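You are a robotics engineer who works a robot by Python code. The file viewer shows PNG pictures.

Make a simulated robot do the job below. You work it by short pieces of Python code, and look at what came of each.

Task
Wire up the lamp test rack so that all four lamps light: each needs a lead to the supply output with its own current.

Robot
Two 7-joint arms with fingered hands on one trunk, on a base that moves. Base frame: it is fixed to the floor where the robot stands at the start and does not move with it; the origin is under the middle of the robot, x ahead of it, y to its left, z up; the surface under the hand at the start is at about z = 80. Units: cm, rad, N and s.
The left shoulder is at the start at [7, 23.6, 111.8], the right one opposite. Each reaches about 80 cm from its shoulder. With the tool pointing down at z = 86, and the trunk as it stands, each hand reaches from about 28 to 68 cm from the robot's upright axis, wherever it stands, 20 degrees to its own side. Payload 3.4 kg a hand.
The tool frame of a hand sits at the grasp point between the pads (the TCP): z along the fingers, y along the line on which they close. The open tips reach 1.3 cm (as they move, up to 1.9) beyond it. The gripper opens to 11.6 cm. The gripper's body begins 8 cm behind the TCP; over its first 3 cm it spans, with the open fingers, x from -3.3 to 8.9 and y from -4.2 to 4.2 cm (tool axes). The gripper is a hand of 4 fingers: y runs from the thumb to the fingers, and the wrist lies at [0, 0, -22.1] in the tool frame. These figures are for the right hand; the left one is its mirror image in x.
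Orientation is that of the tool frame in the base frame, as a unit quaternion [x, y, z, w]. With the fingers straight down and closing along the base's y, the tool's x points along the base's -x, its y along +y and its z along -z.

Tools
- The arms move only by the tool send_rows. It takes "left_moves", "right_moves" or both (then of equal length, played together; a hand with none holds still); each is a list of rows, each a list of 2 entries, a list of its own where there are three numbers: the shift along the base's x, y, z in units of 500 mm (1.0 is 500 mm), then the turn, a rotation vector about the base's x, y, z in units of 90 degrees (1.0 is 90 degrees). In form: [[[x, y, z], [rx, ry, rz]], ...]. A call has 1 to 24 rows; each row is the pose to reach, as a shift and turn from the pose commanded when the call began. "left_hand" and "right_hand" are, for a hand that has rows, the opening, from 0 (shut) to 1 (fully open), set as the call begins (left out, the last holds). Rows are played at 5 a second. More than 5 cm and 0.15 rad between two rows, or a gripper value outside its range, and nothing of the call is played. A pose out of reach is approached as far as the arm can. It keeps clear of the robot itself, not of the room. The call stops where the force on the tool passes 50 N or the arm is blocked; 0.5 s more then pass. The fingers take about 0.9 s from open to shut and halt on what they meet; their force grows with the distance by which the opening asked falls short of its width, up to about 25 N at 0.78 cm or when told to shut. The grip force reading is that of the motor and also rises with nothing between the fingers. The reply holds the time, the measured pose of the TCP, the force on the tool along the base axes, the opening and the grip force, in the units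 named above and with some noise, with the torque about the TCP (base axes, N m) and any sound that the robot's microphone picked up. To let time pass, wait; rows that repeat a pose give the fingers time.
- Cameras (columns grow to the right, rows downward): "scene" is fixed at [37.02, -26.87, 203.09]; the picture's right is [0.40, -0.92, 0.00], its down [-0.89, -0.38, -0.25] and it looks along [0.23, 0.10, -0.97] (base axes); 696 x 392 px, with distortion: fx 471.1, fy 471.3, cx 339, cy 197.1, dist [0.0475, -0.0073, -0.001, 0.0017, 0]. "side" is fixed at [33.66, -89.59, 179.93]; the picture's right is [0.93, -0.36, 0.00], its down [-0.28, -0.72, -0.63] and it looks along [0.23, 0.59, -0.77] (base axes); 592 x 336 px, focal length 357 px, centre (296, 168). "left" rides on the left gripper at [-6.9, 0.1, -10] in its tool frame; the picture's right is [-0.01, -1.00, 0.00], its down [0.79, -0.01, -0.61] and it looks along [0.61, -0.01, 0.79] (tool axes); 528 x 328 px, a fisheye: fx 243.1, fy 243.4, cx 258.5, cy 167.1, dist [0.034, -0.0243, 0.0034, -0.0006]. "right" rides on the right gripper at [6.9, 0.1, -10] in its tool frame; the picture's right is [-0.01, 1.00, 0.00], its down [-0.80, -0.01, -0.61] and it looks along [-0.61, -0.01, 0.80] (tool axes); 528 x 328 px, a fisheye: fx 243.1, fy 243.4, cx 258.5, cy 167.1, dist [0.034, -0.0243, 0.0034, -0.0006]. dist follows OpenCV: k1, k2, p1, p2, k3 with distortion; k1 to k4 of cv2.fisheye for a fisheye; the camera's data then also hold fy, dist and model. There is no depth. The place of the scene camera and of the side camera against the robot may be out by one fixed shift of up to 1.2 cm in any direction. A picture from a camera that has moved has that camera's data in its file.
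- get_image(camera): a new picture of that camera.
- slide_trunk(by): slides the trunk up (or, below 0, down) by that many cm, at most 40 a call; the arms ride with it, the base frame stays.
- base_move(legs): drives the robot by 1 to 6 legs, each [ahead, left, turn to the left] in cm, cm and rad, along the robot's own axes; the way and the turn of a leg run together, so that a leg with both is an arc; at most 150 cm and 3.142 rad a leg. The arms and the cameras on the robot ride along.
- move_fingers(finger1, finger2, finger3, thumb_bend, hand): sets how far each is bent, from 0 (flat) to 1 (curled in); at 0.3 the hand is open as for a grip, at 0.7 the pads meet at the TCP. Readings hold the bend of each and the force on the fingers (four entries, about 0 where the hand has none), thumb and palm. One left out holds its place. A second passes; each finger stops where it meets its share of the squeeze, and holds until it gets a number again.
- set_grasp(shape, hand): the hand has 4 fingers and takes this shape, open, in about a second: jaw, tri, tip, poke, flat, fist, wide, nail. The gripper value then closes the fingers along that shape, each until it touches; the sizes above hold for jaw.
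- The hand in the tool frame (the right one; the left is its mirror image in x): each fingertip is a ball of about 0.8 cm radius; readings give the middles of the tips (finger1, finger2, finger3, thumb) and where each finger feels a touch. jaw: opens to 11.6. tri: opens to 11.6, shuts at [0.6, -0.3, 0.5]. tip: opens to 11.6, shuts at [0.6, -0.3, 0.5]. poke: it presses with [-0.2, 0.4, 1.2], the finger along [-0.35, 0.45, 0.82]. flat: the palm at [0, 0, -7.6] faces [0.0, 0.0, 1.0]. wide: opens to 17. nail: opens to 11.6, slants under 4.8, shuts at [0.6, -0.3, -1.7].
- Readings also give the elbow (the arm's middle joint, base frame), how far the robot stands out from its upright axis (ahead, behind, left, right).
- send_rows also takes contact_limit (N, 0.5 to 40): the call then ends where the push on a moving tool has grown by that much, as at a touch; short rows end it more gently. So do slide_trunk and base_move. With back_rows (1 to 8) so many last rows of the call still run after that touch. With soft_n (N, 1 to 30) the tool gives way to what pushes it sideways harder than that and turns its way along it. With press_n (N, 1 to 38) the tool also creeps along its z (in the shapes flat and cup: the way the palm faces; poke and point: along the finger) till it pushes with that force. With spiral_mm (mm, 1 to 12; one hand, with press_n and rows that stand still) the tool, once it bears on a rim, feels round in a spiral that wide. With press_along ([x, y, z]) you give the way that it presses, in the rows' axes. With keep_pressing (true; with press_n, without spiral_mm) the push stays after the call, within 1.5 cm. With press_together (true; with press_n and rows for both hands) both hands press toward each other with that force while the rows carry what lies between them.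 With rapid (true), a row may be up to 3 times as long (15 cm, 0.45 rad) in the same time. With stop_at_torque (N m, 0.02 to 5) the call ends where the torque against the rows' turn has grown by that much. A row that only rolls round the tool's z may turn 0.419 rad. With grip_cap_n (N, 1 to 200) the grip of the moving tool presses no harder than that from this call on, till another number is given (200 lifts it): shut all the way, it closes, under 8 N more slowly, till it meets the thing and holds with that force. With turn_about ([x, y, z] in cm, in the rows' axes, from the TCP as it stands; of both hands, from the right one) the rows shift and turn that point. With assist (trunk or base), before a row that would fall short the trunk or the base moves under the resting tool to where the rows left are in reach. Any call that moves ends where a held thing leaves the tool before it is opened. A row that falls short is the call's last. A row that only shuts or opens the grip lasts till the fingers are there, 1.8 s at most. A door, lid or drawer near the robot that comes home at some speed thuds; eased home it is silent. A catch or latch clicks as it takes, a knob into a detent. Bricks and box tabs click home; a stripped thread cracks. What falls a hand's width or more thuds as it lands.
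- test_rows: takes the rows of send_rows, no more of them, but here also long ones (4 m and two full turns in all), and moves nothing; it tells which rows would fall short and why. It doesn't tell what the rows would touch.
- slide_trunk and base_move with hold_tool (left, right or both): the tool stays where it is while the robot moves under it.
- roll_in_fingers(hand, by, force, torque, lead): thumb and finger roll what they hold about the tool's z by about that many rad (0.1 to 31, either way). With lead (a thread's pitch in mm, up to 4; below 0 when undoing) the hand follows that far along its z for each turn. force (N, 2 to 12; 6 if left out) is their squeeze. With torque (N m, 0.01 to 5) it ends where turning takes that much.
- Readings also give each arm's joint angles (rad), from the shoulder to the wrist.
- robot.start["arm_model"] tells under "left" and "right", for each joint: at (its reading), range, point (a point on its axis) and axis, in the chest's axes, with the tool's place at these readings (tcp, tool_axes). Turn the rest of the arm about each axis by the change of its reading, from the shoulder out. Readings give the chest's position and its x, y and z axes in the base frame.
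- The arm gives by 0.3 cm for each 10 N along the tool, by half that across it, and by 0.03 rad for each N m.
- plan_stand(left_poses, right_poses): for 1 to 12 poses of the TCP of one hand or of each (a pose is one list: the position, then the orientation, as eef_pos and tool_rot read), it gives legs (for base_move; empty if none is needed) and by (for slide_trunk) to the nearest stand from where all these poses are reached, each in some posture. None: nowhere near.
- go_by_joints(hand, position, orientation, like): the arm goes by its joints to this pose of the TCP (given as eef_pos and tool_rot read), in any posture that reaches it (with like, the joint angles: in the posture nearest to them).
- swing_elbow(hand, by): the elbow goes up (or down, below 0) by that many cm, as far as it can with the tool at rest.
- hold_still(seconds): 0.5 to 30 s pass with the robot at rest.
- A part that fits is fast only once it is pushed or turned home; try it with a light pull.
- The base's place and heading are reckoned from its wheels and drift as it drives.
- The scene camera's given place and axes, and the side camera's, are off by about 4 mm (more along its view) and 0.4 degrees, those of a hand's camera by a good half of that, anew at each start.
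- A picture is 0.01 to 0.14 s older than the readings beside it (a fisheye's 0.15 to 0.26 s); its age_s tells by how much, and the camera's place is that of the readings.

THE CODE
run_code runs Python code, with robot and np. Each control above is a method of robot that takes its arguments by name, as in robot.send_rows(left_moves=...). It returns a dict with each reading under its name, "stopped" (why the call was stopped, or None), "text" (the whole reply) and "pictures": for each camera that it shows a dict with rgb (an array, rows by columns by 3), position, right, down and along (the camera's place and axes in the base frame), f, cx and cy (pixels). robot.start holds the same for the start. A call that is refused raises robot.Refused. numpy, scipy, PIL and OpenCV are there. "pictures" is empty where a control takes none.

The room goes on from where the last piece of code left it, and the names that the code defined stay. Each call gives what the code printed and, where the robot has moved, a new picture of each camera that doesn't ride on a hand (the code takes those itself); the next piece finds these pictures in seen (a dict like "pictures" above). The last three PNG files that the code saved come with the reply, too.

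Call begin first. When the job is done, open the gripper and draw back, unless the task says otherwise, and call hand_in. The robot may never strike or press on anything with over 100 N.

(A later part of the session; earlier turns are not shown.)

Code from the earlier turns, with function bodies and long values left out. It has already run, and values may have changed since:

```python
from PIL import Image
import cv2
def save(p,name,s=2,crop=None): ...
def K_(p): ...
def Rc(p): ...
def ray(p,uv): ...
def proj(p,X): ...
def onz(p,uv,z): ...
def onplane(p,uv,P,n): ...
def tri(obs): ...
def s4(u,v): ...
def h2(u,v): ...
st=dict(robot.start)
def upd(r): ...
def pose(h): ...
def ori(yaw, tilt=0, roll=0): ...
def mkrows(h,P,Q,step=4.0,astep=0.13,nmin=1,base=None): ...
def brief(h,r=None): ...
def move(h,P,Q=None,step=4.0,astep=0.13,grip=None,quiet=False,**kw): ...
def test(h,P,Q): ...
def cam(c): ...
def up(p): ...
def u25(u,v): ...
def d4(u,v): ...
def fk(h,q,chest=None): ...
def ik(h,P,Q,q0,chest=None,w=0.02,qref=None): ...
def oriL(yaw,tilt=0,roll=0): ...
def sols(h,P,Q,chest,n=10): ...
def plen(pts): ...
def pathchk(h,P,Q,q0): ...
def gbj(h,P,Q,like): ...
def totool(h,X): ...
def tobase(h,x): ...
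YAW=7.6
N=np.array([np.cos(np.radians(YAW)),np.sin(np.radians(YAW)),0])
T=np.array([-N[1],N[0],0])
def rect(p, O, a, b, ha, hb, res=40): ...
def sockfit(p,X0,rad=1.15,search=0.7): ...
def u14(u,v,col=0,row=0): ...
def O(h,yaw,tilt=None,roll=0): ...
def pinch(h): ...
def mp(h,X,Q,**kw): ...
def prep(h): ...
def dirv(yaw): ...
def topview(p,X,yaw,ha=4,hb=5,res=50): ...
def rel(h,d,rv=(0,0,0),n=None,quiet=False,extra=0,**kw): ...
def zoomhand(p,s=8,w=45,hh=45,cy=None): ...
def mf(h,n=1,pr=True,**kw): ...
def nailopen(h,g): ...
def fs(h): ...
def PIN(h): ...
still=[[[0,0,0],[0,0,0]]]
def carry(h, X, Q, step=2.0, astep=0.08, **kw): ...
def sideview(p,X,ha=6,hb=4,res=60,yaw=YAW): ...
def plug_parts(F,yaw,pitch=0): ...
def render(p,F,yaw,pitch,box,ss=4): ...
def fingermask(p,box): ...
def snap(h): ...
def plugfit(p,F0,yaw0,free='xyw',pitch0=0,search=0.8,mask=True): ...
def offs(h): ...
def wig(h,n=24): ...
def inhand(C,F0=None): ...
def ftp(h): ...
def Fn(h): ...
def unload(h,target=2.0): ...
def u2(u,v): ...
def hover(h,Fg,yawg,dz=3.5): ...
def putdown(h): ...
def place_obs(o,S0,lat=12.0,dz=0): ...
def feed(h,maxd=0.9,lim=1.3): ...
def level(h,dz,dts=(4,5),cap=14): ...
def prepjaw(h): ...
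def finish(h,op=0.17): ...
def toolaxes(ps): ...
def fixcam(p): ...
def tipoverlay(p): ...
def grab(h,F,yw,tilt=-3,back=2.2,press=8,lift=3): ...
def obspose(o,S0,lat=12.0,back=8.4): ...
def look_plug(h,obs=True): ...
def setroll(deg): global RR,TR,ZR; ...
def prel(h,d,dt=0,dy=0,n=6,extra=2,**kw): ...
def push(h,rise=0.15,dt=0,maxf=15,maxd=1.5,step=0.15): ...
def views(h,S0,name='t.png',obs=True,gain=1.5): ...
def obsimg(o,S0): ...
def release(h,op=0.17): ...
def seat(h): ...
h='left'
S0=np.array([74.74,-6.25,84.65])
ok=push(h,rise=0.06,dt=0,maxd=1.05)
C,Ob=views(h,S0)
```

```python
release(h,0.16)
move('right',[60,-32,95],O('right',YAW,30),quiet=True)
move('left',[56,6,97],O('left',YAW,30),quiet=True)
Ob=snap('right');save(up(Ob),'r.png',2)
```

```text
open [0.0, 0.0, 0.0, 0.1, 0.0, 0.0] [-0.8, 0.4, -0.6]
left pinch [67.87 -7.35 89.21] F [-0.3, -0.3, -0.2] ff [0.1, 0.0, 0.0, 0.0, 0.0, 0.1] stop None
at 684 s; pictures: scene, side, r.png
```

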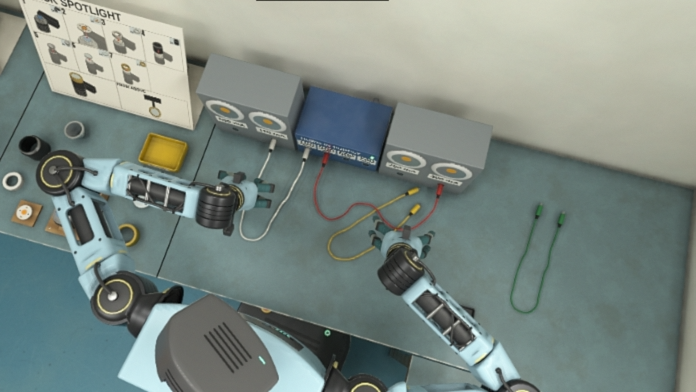

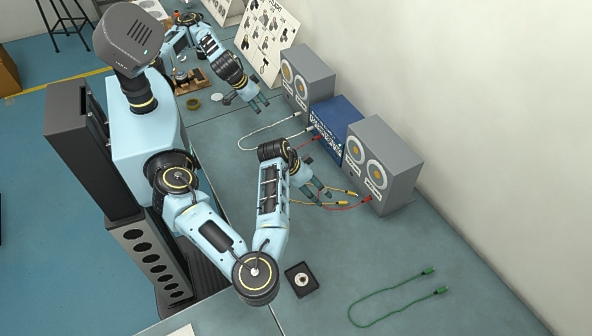

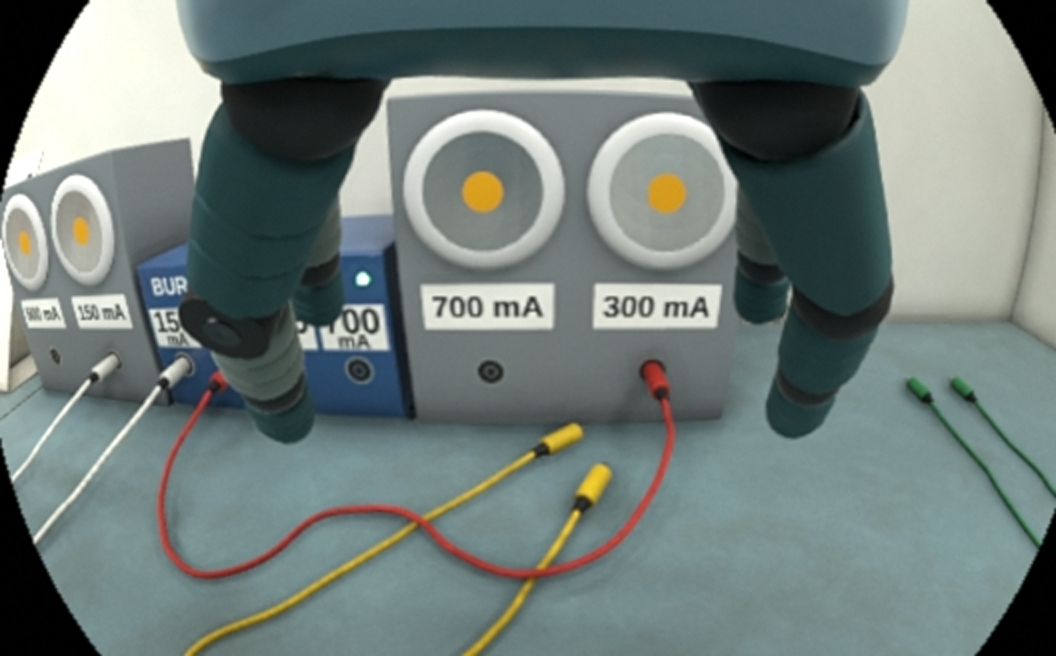

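```python
h='right'
nailopen(h,0.2);upd(robot.send_rows(right_moves=still*1,grip_cap_n=5))
S=cam('scene')
a=onz(S,(408,216),80.6);b=onz(S,(418,206),80.6);print(a,b)
mp(h,[68,-32,89],O(h,-20,0),quiet=True)
C=snap(h)
def mapview(p,X,ha=12,hb=10,res=40,z=80.4):
    im=rect(p,[X[0],X[1],z],np.array([0,-1.,0]),np.array([-1.,0,0]),ha,hb,res)
    for x in range(int(X[0]-hb)+1,int(X[0]+hb)+1):
        if x%2==0: v=int((X[0]+hb-x)*res);cv2.line(im,(0,v),(12,v),(255,255,0),1);cv2.putText(im,str(x),(14,v+4),0,0.45,(255,255,0),1)
    for y in range(int(X[1]-ha),int(X[1]+ha)+1):
        if y%2==0: u=int((X[1]+ha-y)*res);cv2.line(im,(u,0),(u,12),(255,255,0),1);cv2.putText(im,str(y),(u-12,26),0,0.45,(255,255,0),1)
    return im
Image.fromarray(mapview(C,[70,-31])).save('t.png');save(up(C),'r.png',1.5)
```

```text
[[1.93, 1.92, -1.76], [-1.9, 2.01, -1.78], [-1.84, -1.92, -1.75], [1.93, -1.91, -1.72]] [0.67, 0.67, 0.67, 0.48]
[ 69.04 -33.    80.6 ] [ 72.64 -34.45  80.6 ]
at 691 s; pictures: scene, side, t.png, r.png
```

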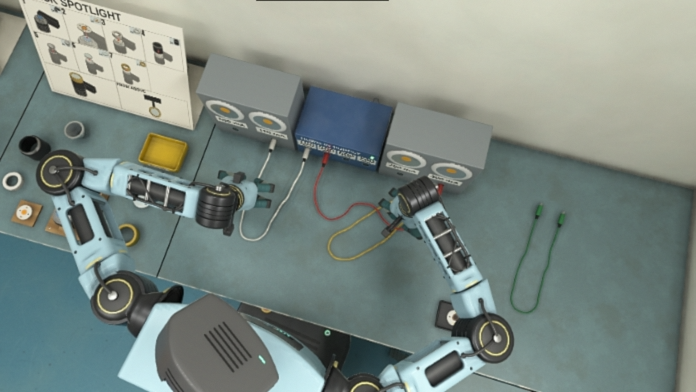

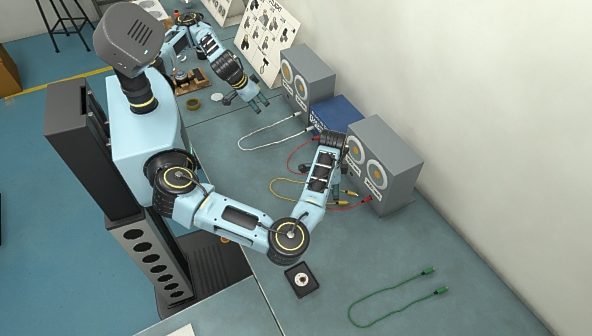

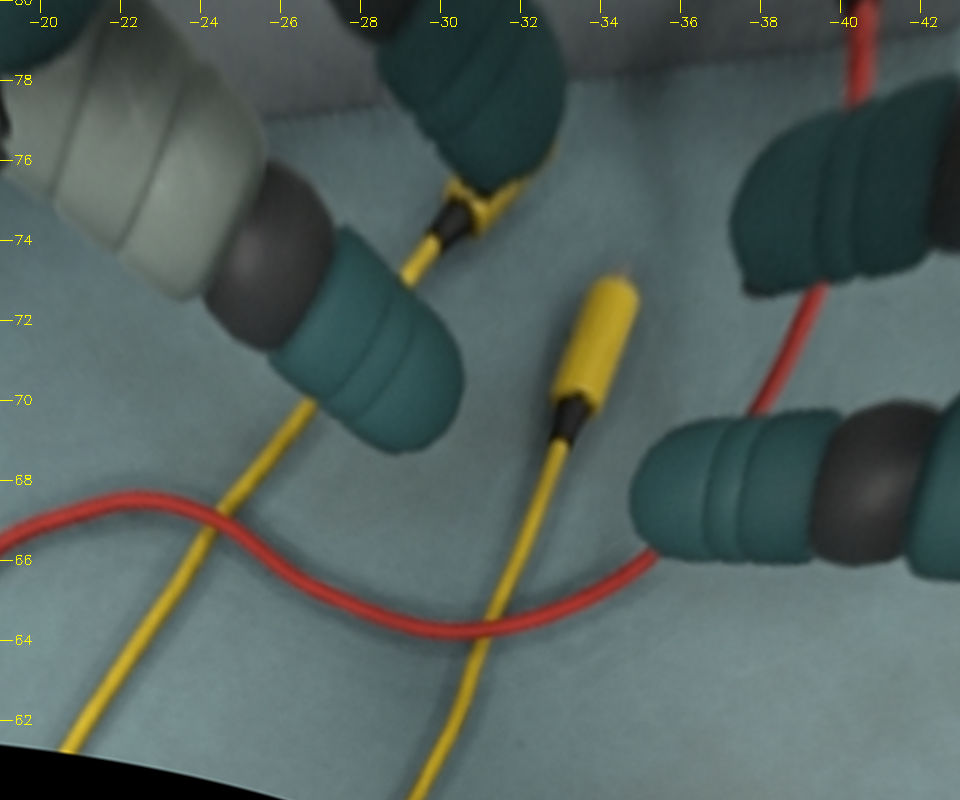

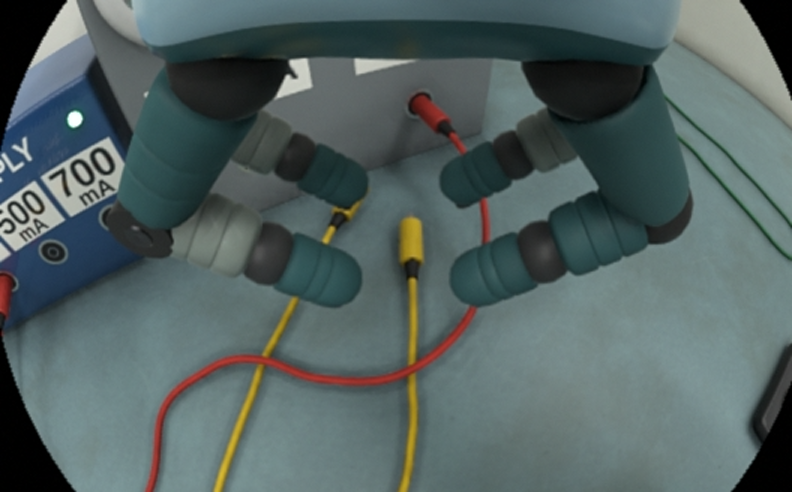

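```python
S=cam('scene');D=cam('side');C=snap('right')
save(S,'a.png',2);save(D,'b.png',2)
Image.fromarray(cv2.resize(up(C),(1320,820),interpolation=cv2.INTER_CUBIC)).save('c.png')
print(pose('right'),pose('left'))
```

```text
(array([ 65.96, -31.43,  87.16]), Rotation.from_matrix(array([[-0.94,  0.34,  0.  ],
                            [ 0.34,  0.94,  0.  ],
                            [-0.  ,  0.  , -1.  ]]))) (array([56.81,  4.95, 96.27]), Rotation.from_matrix(array([[ 0.87,  0.13,  0.47],
                            [ 0.12, -0.99,  0.06],
                            [ 0.47,  0.  , -0.88]])))
at 691 s; pictures: scene, side, a.png, b.png, c.png
```

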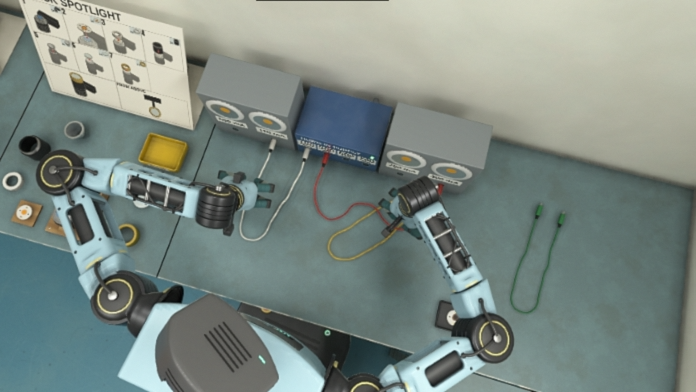

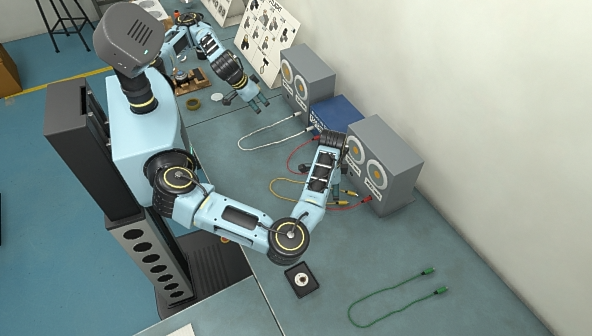

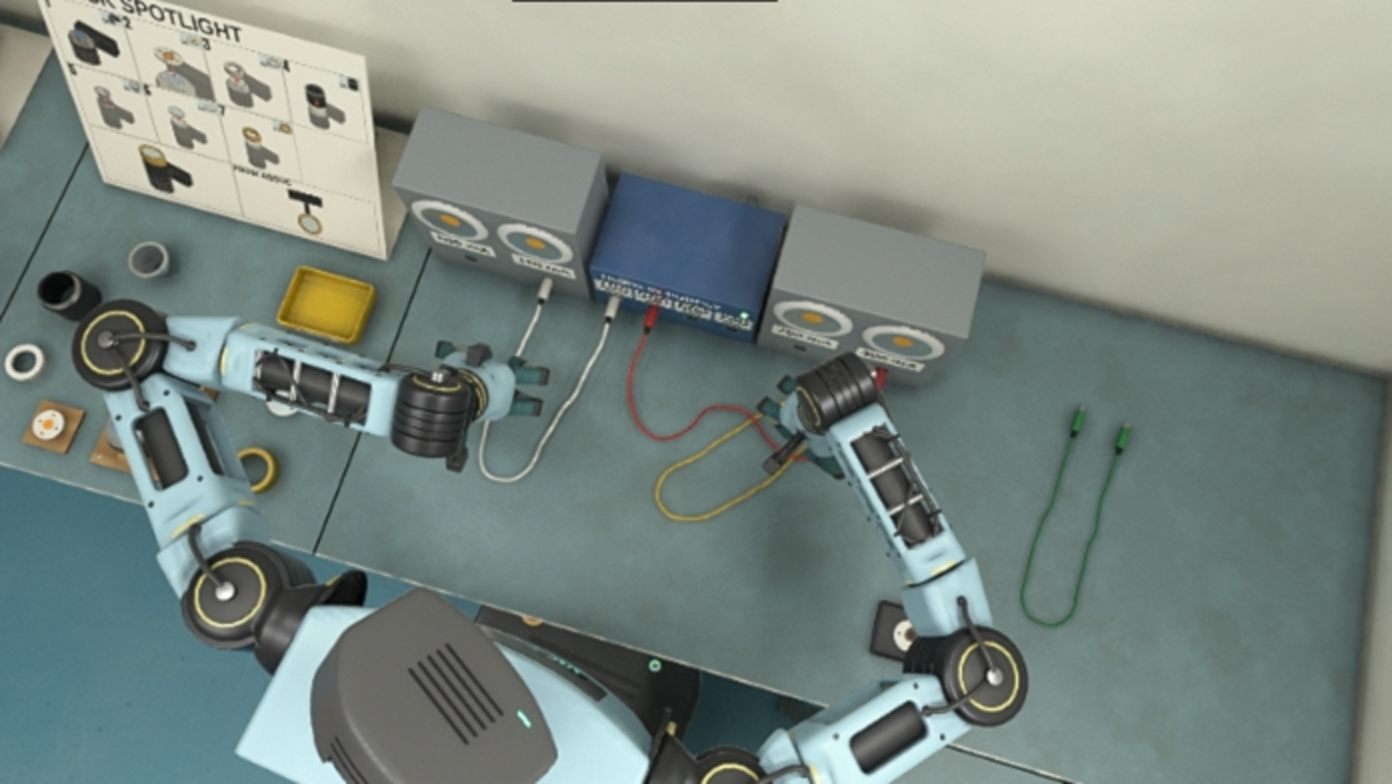

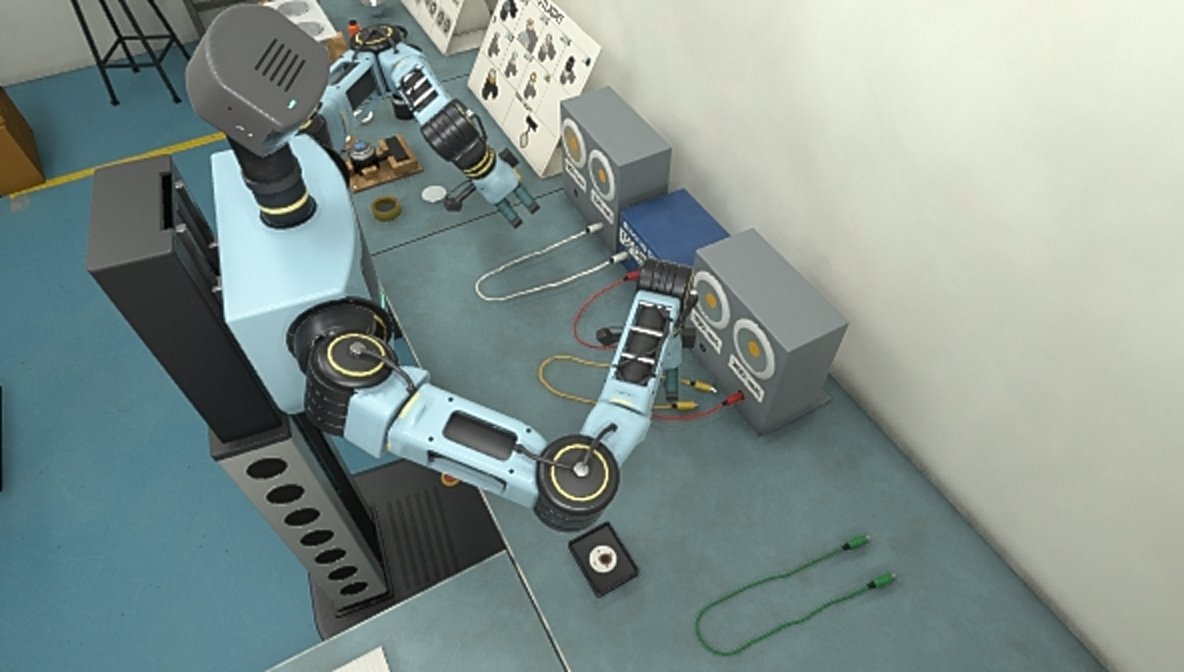

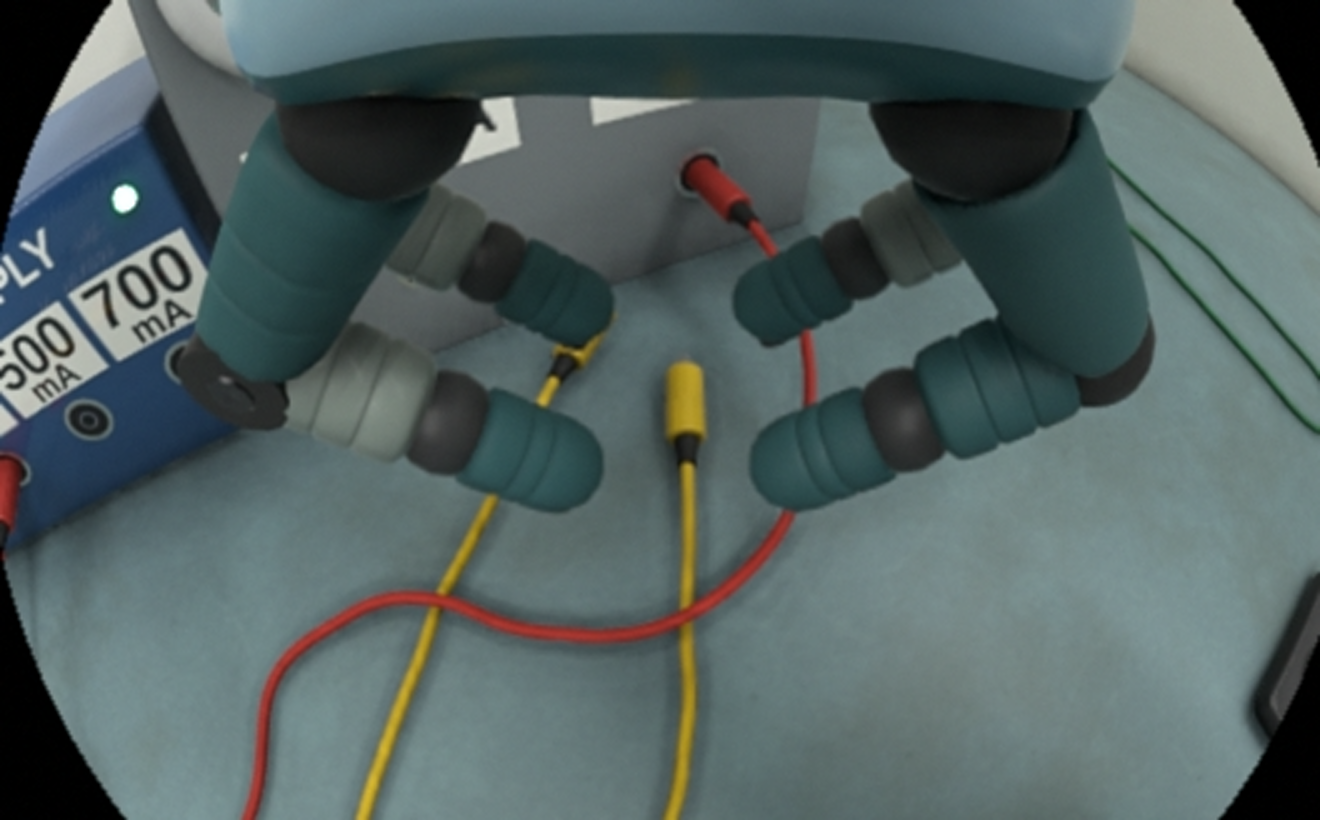

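```python
h='right'
mp(h,[63,-26,93],O(h,-20,0),quiet=True)
C=snap(h)
Image.fromarray(mapview(C,[65,-25],18,15,28,80.25)).save('t.png')
```

```text
at 693 s; pictures: scene, side, t.png
```

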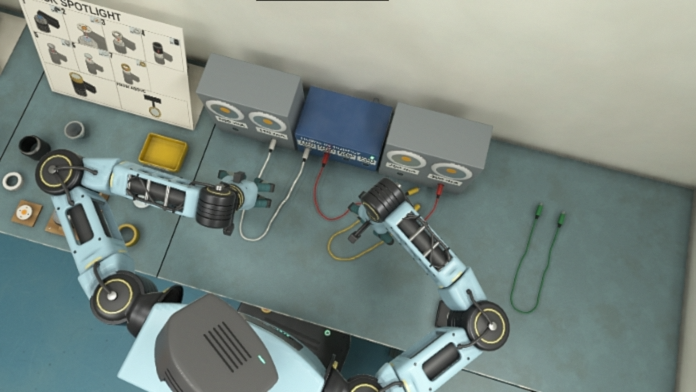

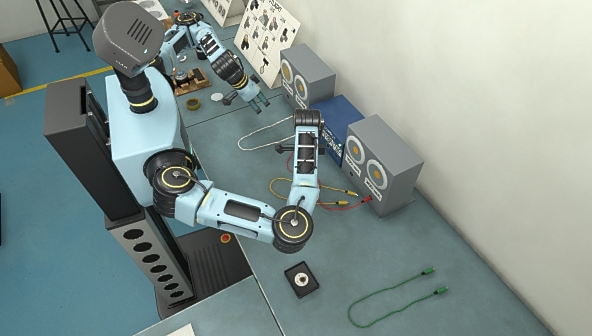

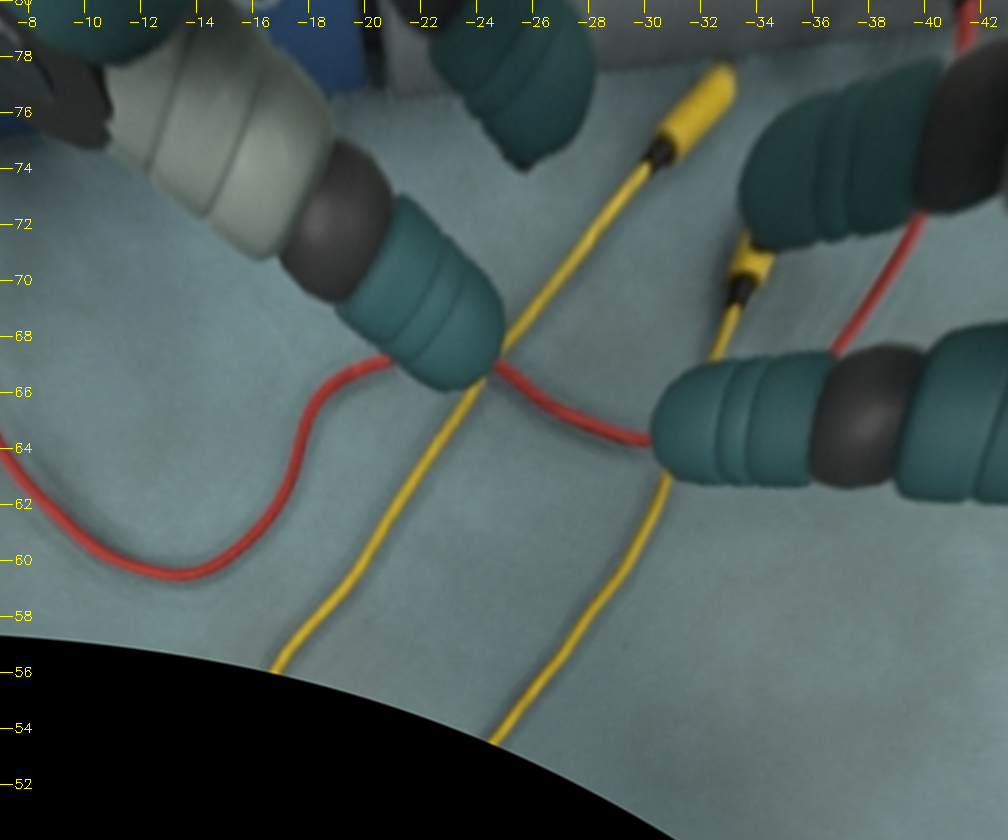

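```python
h='right'
upd(robot.send_rows(right_moves=still*2,grip_cap_n=200))
upd(robot.set_grasp(shape='jaw',hand=h))
upd(robot.send_rows(right_moves=still*4,right_hand=0.15))
print(st[h+'_fingertips'])
Q=O(h,-10,15)
X=np.array([69.2,-25.9,80.8])
RP=np.array([1.9,0,0.5])
move(h,X+[0,0,6]-Q.apply(RP),Q,quiet=True)
move(h,X+[0,0,2.0]-Q.apply(RP),Q,quiet=True,contact_limit=3)
print(st['stopped'],st[h+'_ft_force'])
C=snap(h)
im=up(C)
for Pw in ([69.2,-25.9,80.2],):
    uv=proj(C,np.array(Pw));print(uv)
    cv2.drawMarker(im,(int(527-uv[0]),int(327-uv[1])),(0,0,255),cv2.MARKER_CROSS,8,1)
Image.fromarray(cv2.resize(im,(1320,820),interpolation=cv2.INTER_CUBIC)).save('t.png')
```

```text
[[1.94, 1.74, 0.43], [-1.93, 1.67, 0.53], [-1.89, -1.73, 0.38], [1.94, -1.69, 0.54]]
None [-0.4, -0.7, 0.0]
[259.25  89.82]
at 701 s; pictures: scene, side, t.png
```

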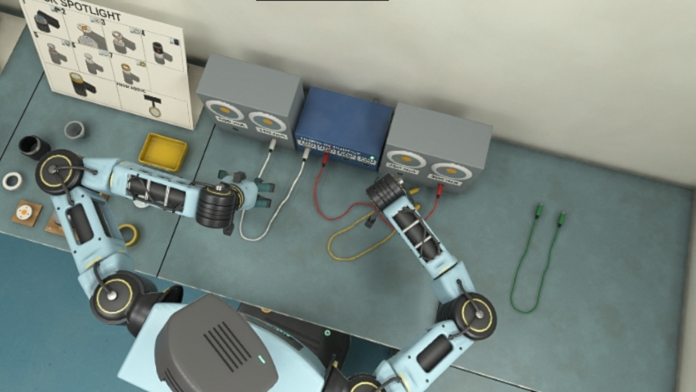

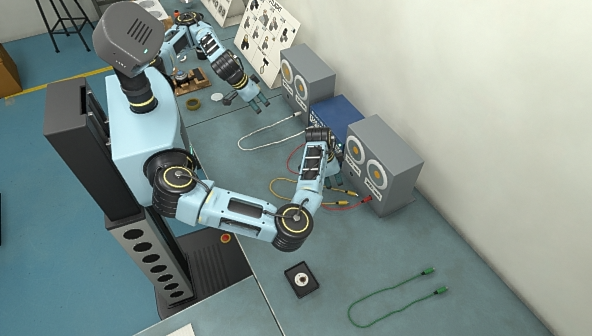

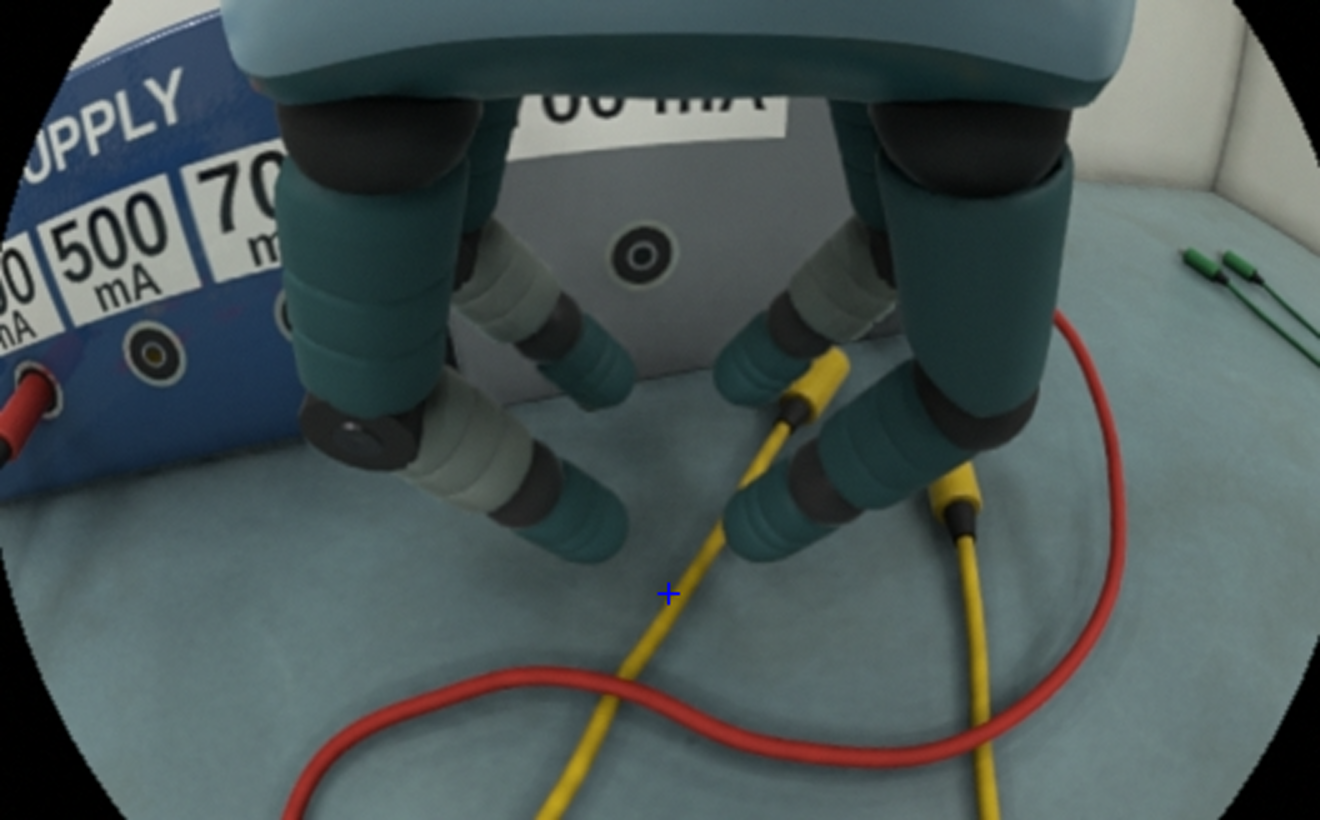

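```python
rel(h,[0,-0.2,-0.8],n=2,quiet=True)
rel(h,[0,0,-1.6],n=12,contact_limit=2.0)
print(pose(h)[0]+pose(h)[1].apply(RP))
upd(robot.send_rows(right_moves=still*5,right_hand=0.0,grip_cap_n=10));print(st[h+'_finger forces'],st[h+'_ft_force'],st[h+'_fingertips'])
d=np.array([-0.83,0.55,0])
rel(h,4*d,n=8)
C=snap(h);Image.fromarray(cv2.resize(up(C),(1320,820),interpolation=cv2.INTER_CUBIC)).save('t.png')
```

```text
right pinch [ 72.23 -26.71  84.09] F [-1.3, -0.1, -0.8] ff [0.0, 0.0, 0.1, 0.0, 0.0, 0.0] stop stopped in row 9 (right hand): the force on the tool changed by as much as was asked; the commanded pose now lies on the row's line, as far along as the tool got
[ 69.19 -26.19  80.94]
[0.0, 0.0, 0.1, 0.0, 0.0, 0.1] [0.3, 0.6, 3.7] [[1.86, 0.72, 0.59], [-1.86, 0.37, 0.66], [-1.84, -0.59, 0.68], [1.87, -0.39, 0.62]]
right pinch [ 69.13 -24.4   84.24] F [0.5, -1.3, 4.6] ff [0.0, 0.0, 0.0, 0.0, 0.1, 0.0] stop None
at 708 s; pictures: scene, side, t.png
```

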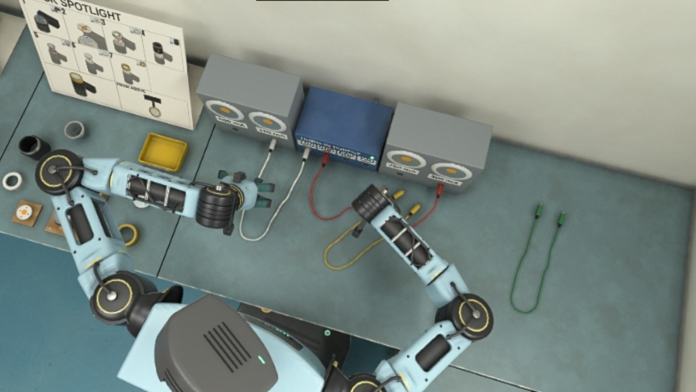

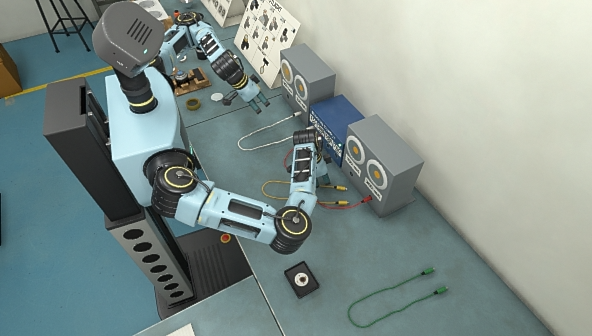

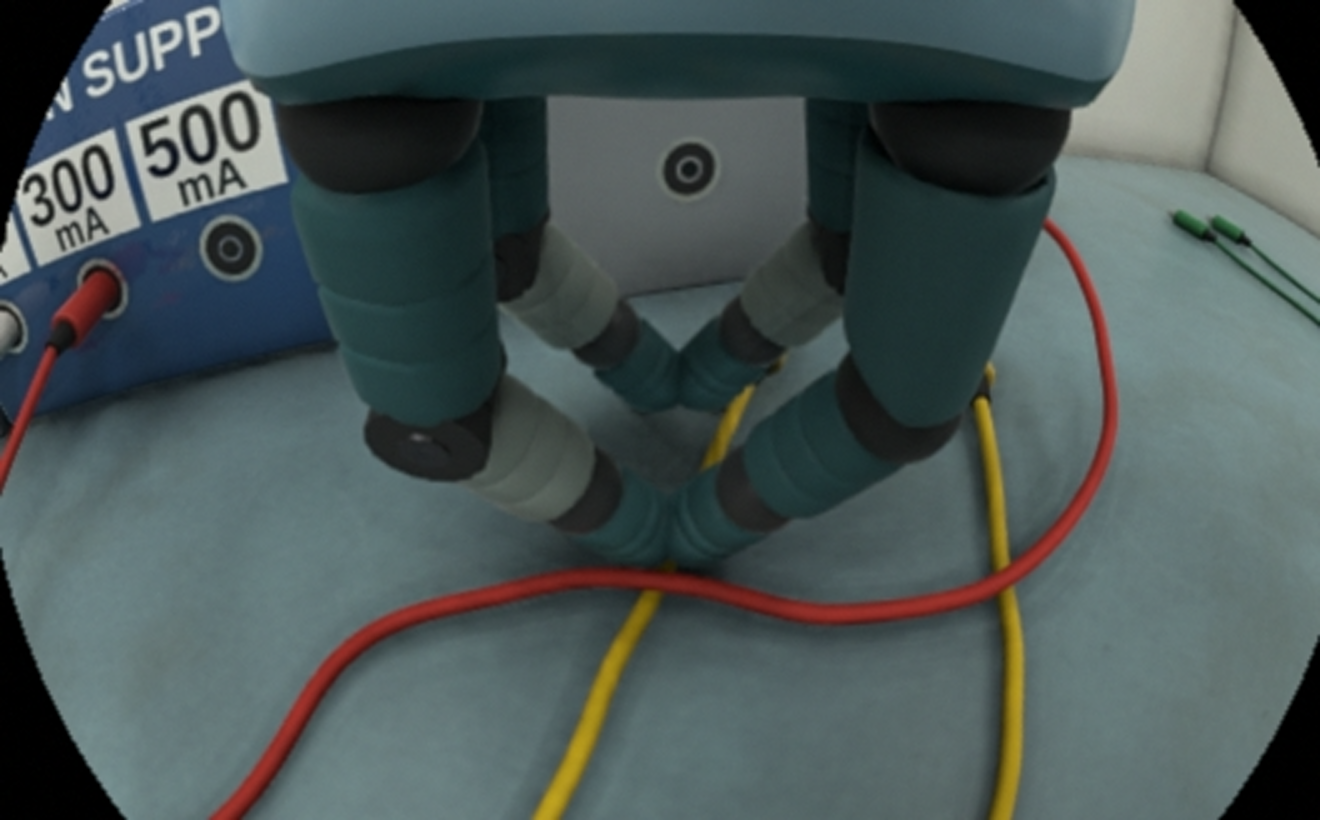

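```python
rel(h,5.5*np.array([-0.94,0.34,0]),n=10)
upd(robot.send_rows(right_moves=still*4,right_hand=0.15))
rel(h,[0.5,0,2],n=3);rel(h,[0,0,5],n=3)
upd(robot.send_rows(right_moves=still*2,grip_cap_n=200))
nailopen(h,0.2);upd(robot.send_rows(right_moves=still*1,grip_cap_n=5))
mp(h,[68,-28,92],O(h,-15,0),quiet=True)
C=snap(h)
Image.fromarray(mapview(C,[65,-25],18,15,28,80.25)).save('t.png')
```

```text
right pinch [ 63.92 -22.58  84.27] F [0.4, -0.4, 2.6] ff [0.0, 0.0, 0.0, 0.0, 0.0, 0.1] stop None
right pinch [ 64.28 -22.49  86.09] F [0.3, 0.3, 0.0] ff [0.0, 0.0, 0.0, 0.0, 0.0, 0.1] stop None
right pinch [ 64.38 -22.67  91.08] F [0.3, -0.3, 0.7] ff [0.1, 0.1, 0.0, 0.0, 0.0, 0.1] stop None
[[1.83, 2.0, -1.8], [-1.89, 1.96, -1.66], [-1.86, -1.95, -1.67], [1.91, -2.04, -1.72]] [0.67, 0.67, 0.66, 0.48]
at 721 s; pictures: scene, side, t.png
```

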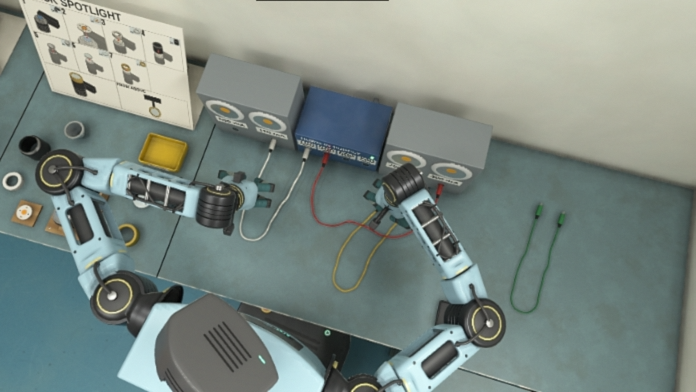

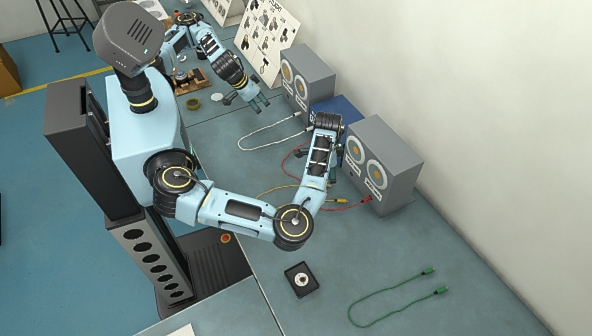

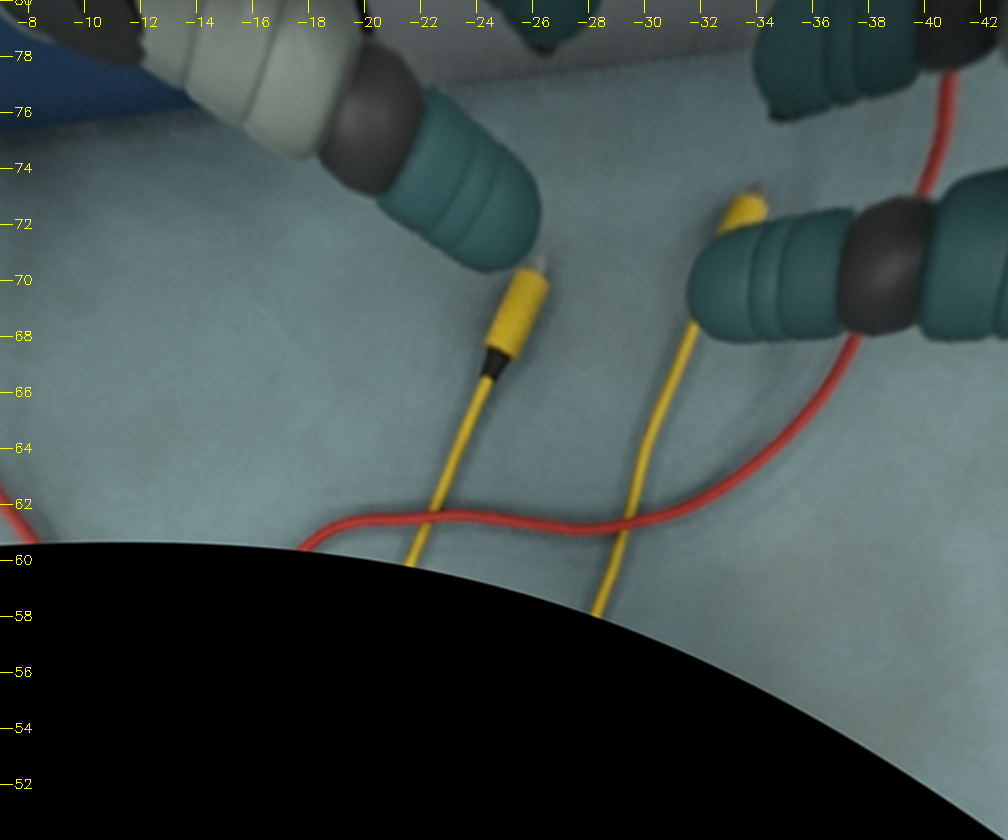

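```python
F,yw=hover(h,[69.9,-25.9],-23)
```

```text
plug face [ 69.62 -25.89  80.6 ] yaw -24.9 cost 955 joints [1.145, 0.565, -1.29, 1.587, 1.215, -1.614, -0.204] stop None
at 723 s; pictures: scene, side, t.png
```

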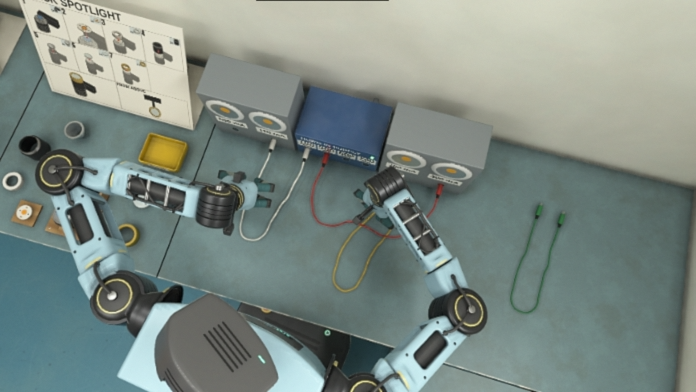

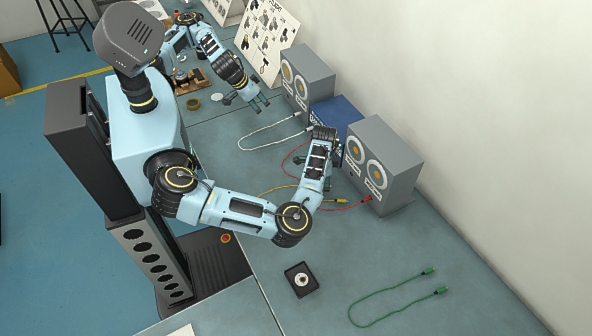

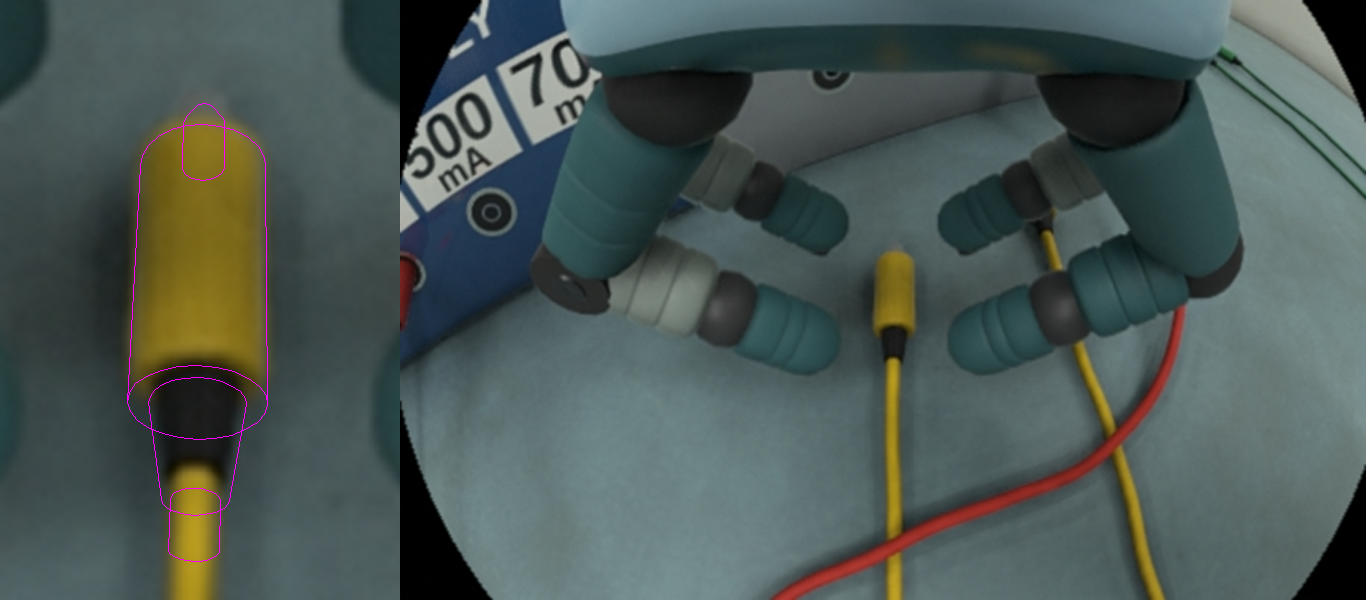

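```python
grab(h,F,-24.0,-3,lift=3)
```

```text
touch z 80.8 [0.0, 1.4, 1.6, 0.0, 0.2, 0.0] axial err 0.31 lat err -0.03 yaw err -0.8
touch z 80.96 [0.0, 0.3, 1.2, 0.0, 0.0, 0.0] axial err -0.01 lat err 0.06 yaw err -0.1
[0.0, 3.1, 4.2, 0.0, 0.0, 0.0]
   dz 0.4 tipz -1.88 touchz -1.48 gap 2.47 ff [0.0, 9.1, 9.8, 0.1, 0.0] motor 5.6 F [-0.5, -0.4, 8.6]
   dz 0.17 tipz -1.78 touchz -1.61 gap 2.4 ff [0.0, 4.0, 4.1, 0.0, 0.0] motor 5.4 F [-0.5, -0.7, -0.8]
at 739 s; pictures: scene, side, t0.png
```

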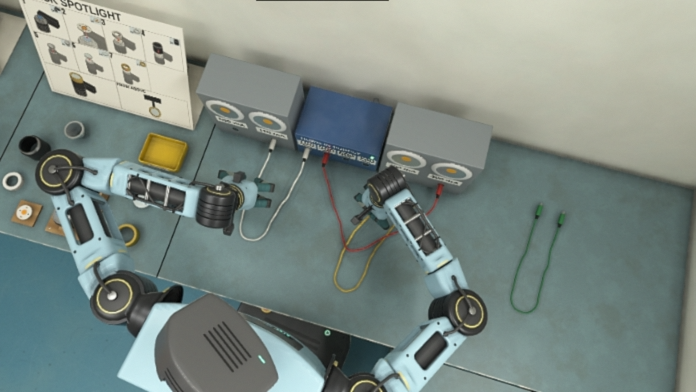

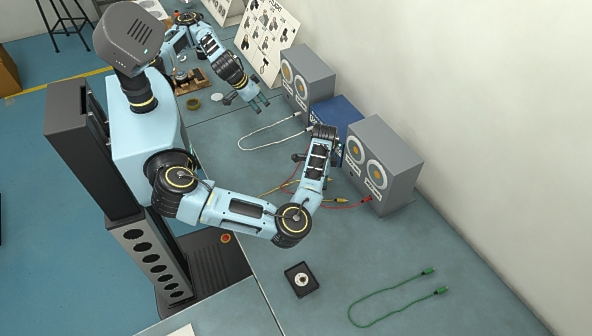

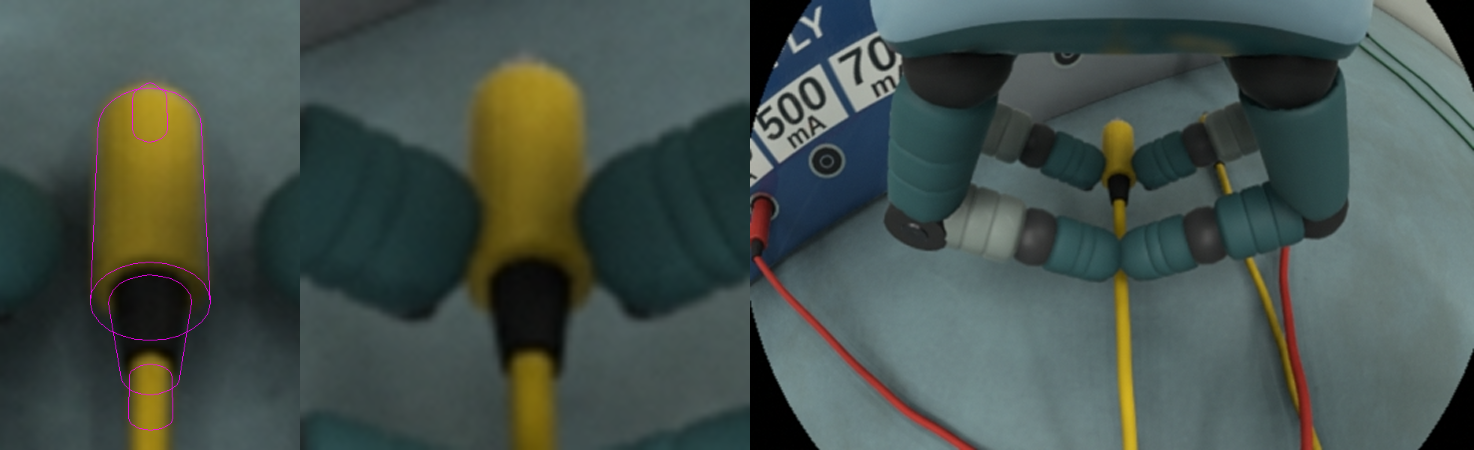

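```python
S0=np.array([76.1,-17.2,84.6]);o='left'
carry(h,S0-7*N+[0,0,0.1],O(h,YAW,0),step=1.5,astep=0.06)
upd(robot.send_rows(left_moves=still*1,grip_cap_n=200))
upd(robot.set_grasp(shape='jaw',hand=o))
P,Q=obspose(o,S0,12.5);print(P);test(o,P+[0,0,3],Q)
place_obs(o,S0,12.5,dz=3)
offs(h)
dy,fa,fl=look_plug(h)
```

```text
right pinch [ 69.21 -18.09  84.52] F [-0.2, -0.1, -0.3] ff [0.0, 4.0, 4.2, 0.0] stop None
[66.12 -5.92 85.9 ]
every row is in reach
left fingertips at the last pose, as now bent (base frame): [[59.6, -6.5, 87.3], [60.4, -9.3, 89.8], [72.8, -5.9, 89.8], [71.9, -3.1, 87.3]]
left p [66.2  -5.91 88.72] z [ 0.17 -0.62 -0.77] y [-0.96 -0.27  0.01] F [0.3, -0.3, 0.0] w 11.54 ff 0.0 stop None t 748.1
   dz 0.1 tipz -1.78 touchz -1.68 gap 2.4 ff [0.1, 4.0, 4.2, 0.0, 0.0] motor 4.3 F [-0.8, 0.0, 0.6]
own fit: face rel pinch (n,t,z) [ 1.99  0.   -0.1 ] yaw in hand 0.3 548
at 749 s; pictures: scene, side, t.png
```

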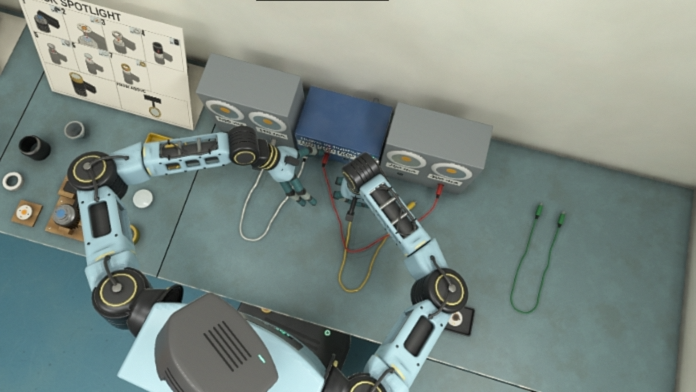

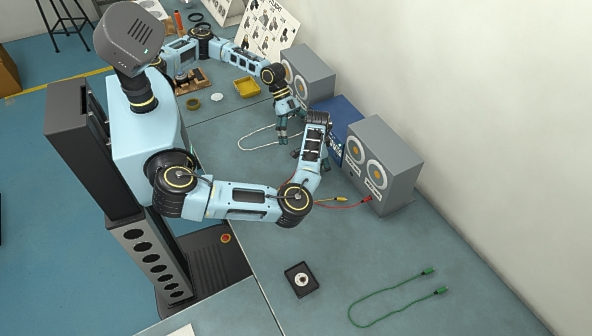

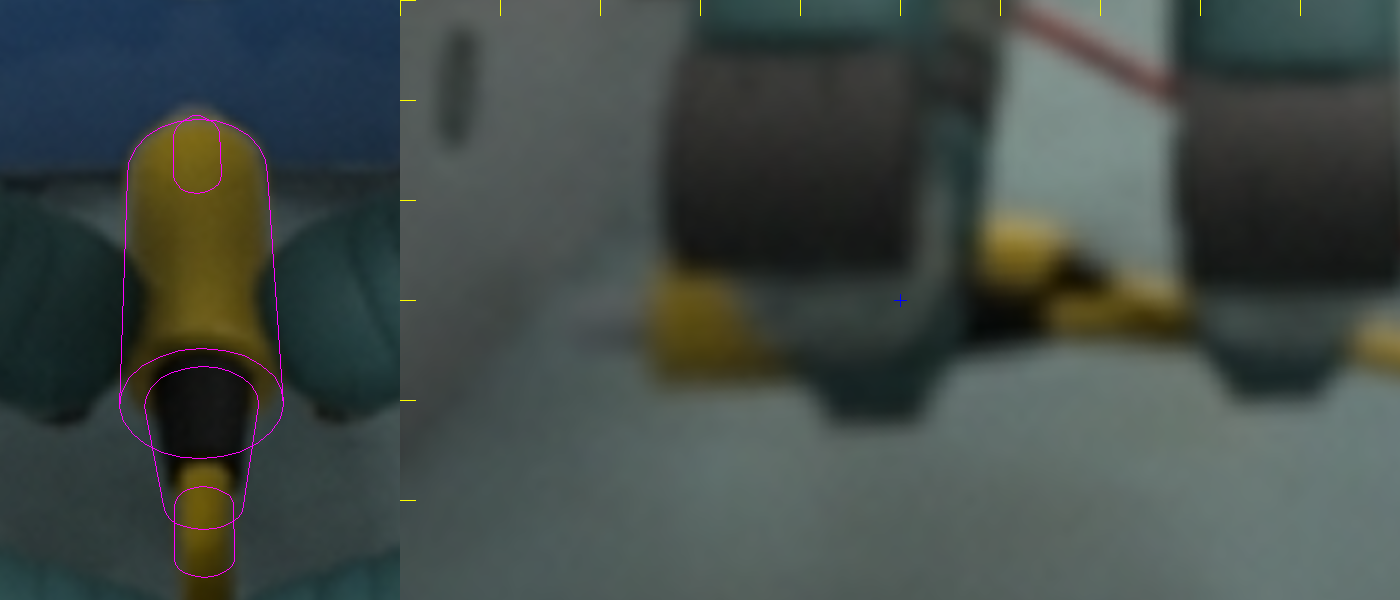

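```python
setroll(0);Q=RR*O(h,YAW-dy,3)
carry(h,S0-4.0*N+[0,0,0.15],Q,step=0.8,astep=0.03)
upd(robot.send_rows(**{h+'_moves':still*4,h+'_hand':0.0},grip_cap_n=18));offs(h)
C,Ob=views(h,S0)
```

```text
right pinch [ 72.14 -17.65  84.84] F [-0.6, -0.4, -0.3] ff [0.0, 4.0, 4.2, 0.0] stop None
   dz 0.19 tipz -1.78 touchz -1.58 gap 2.26 ff [0.0, 14.6, 14.5, 0.0, 0.1] motor 18.3 F [1.3, -0.3, -0.8]
socket in own cam [ 76.1 -17.2  84.6] 0.57 pinch rel (n,t,z) [-3.97  0.07  0.25] meanF [-0.03, -0.37, -0.03]
at 752 s; pictures: scene, side, t.png
```

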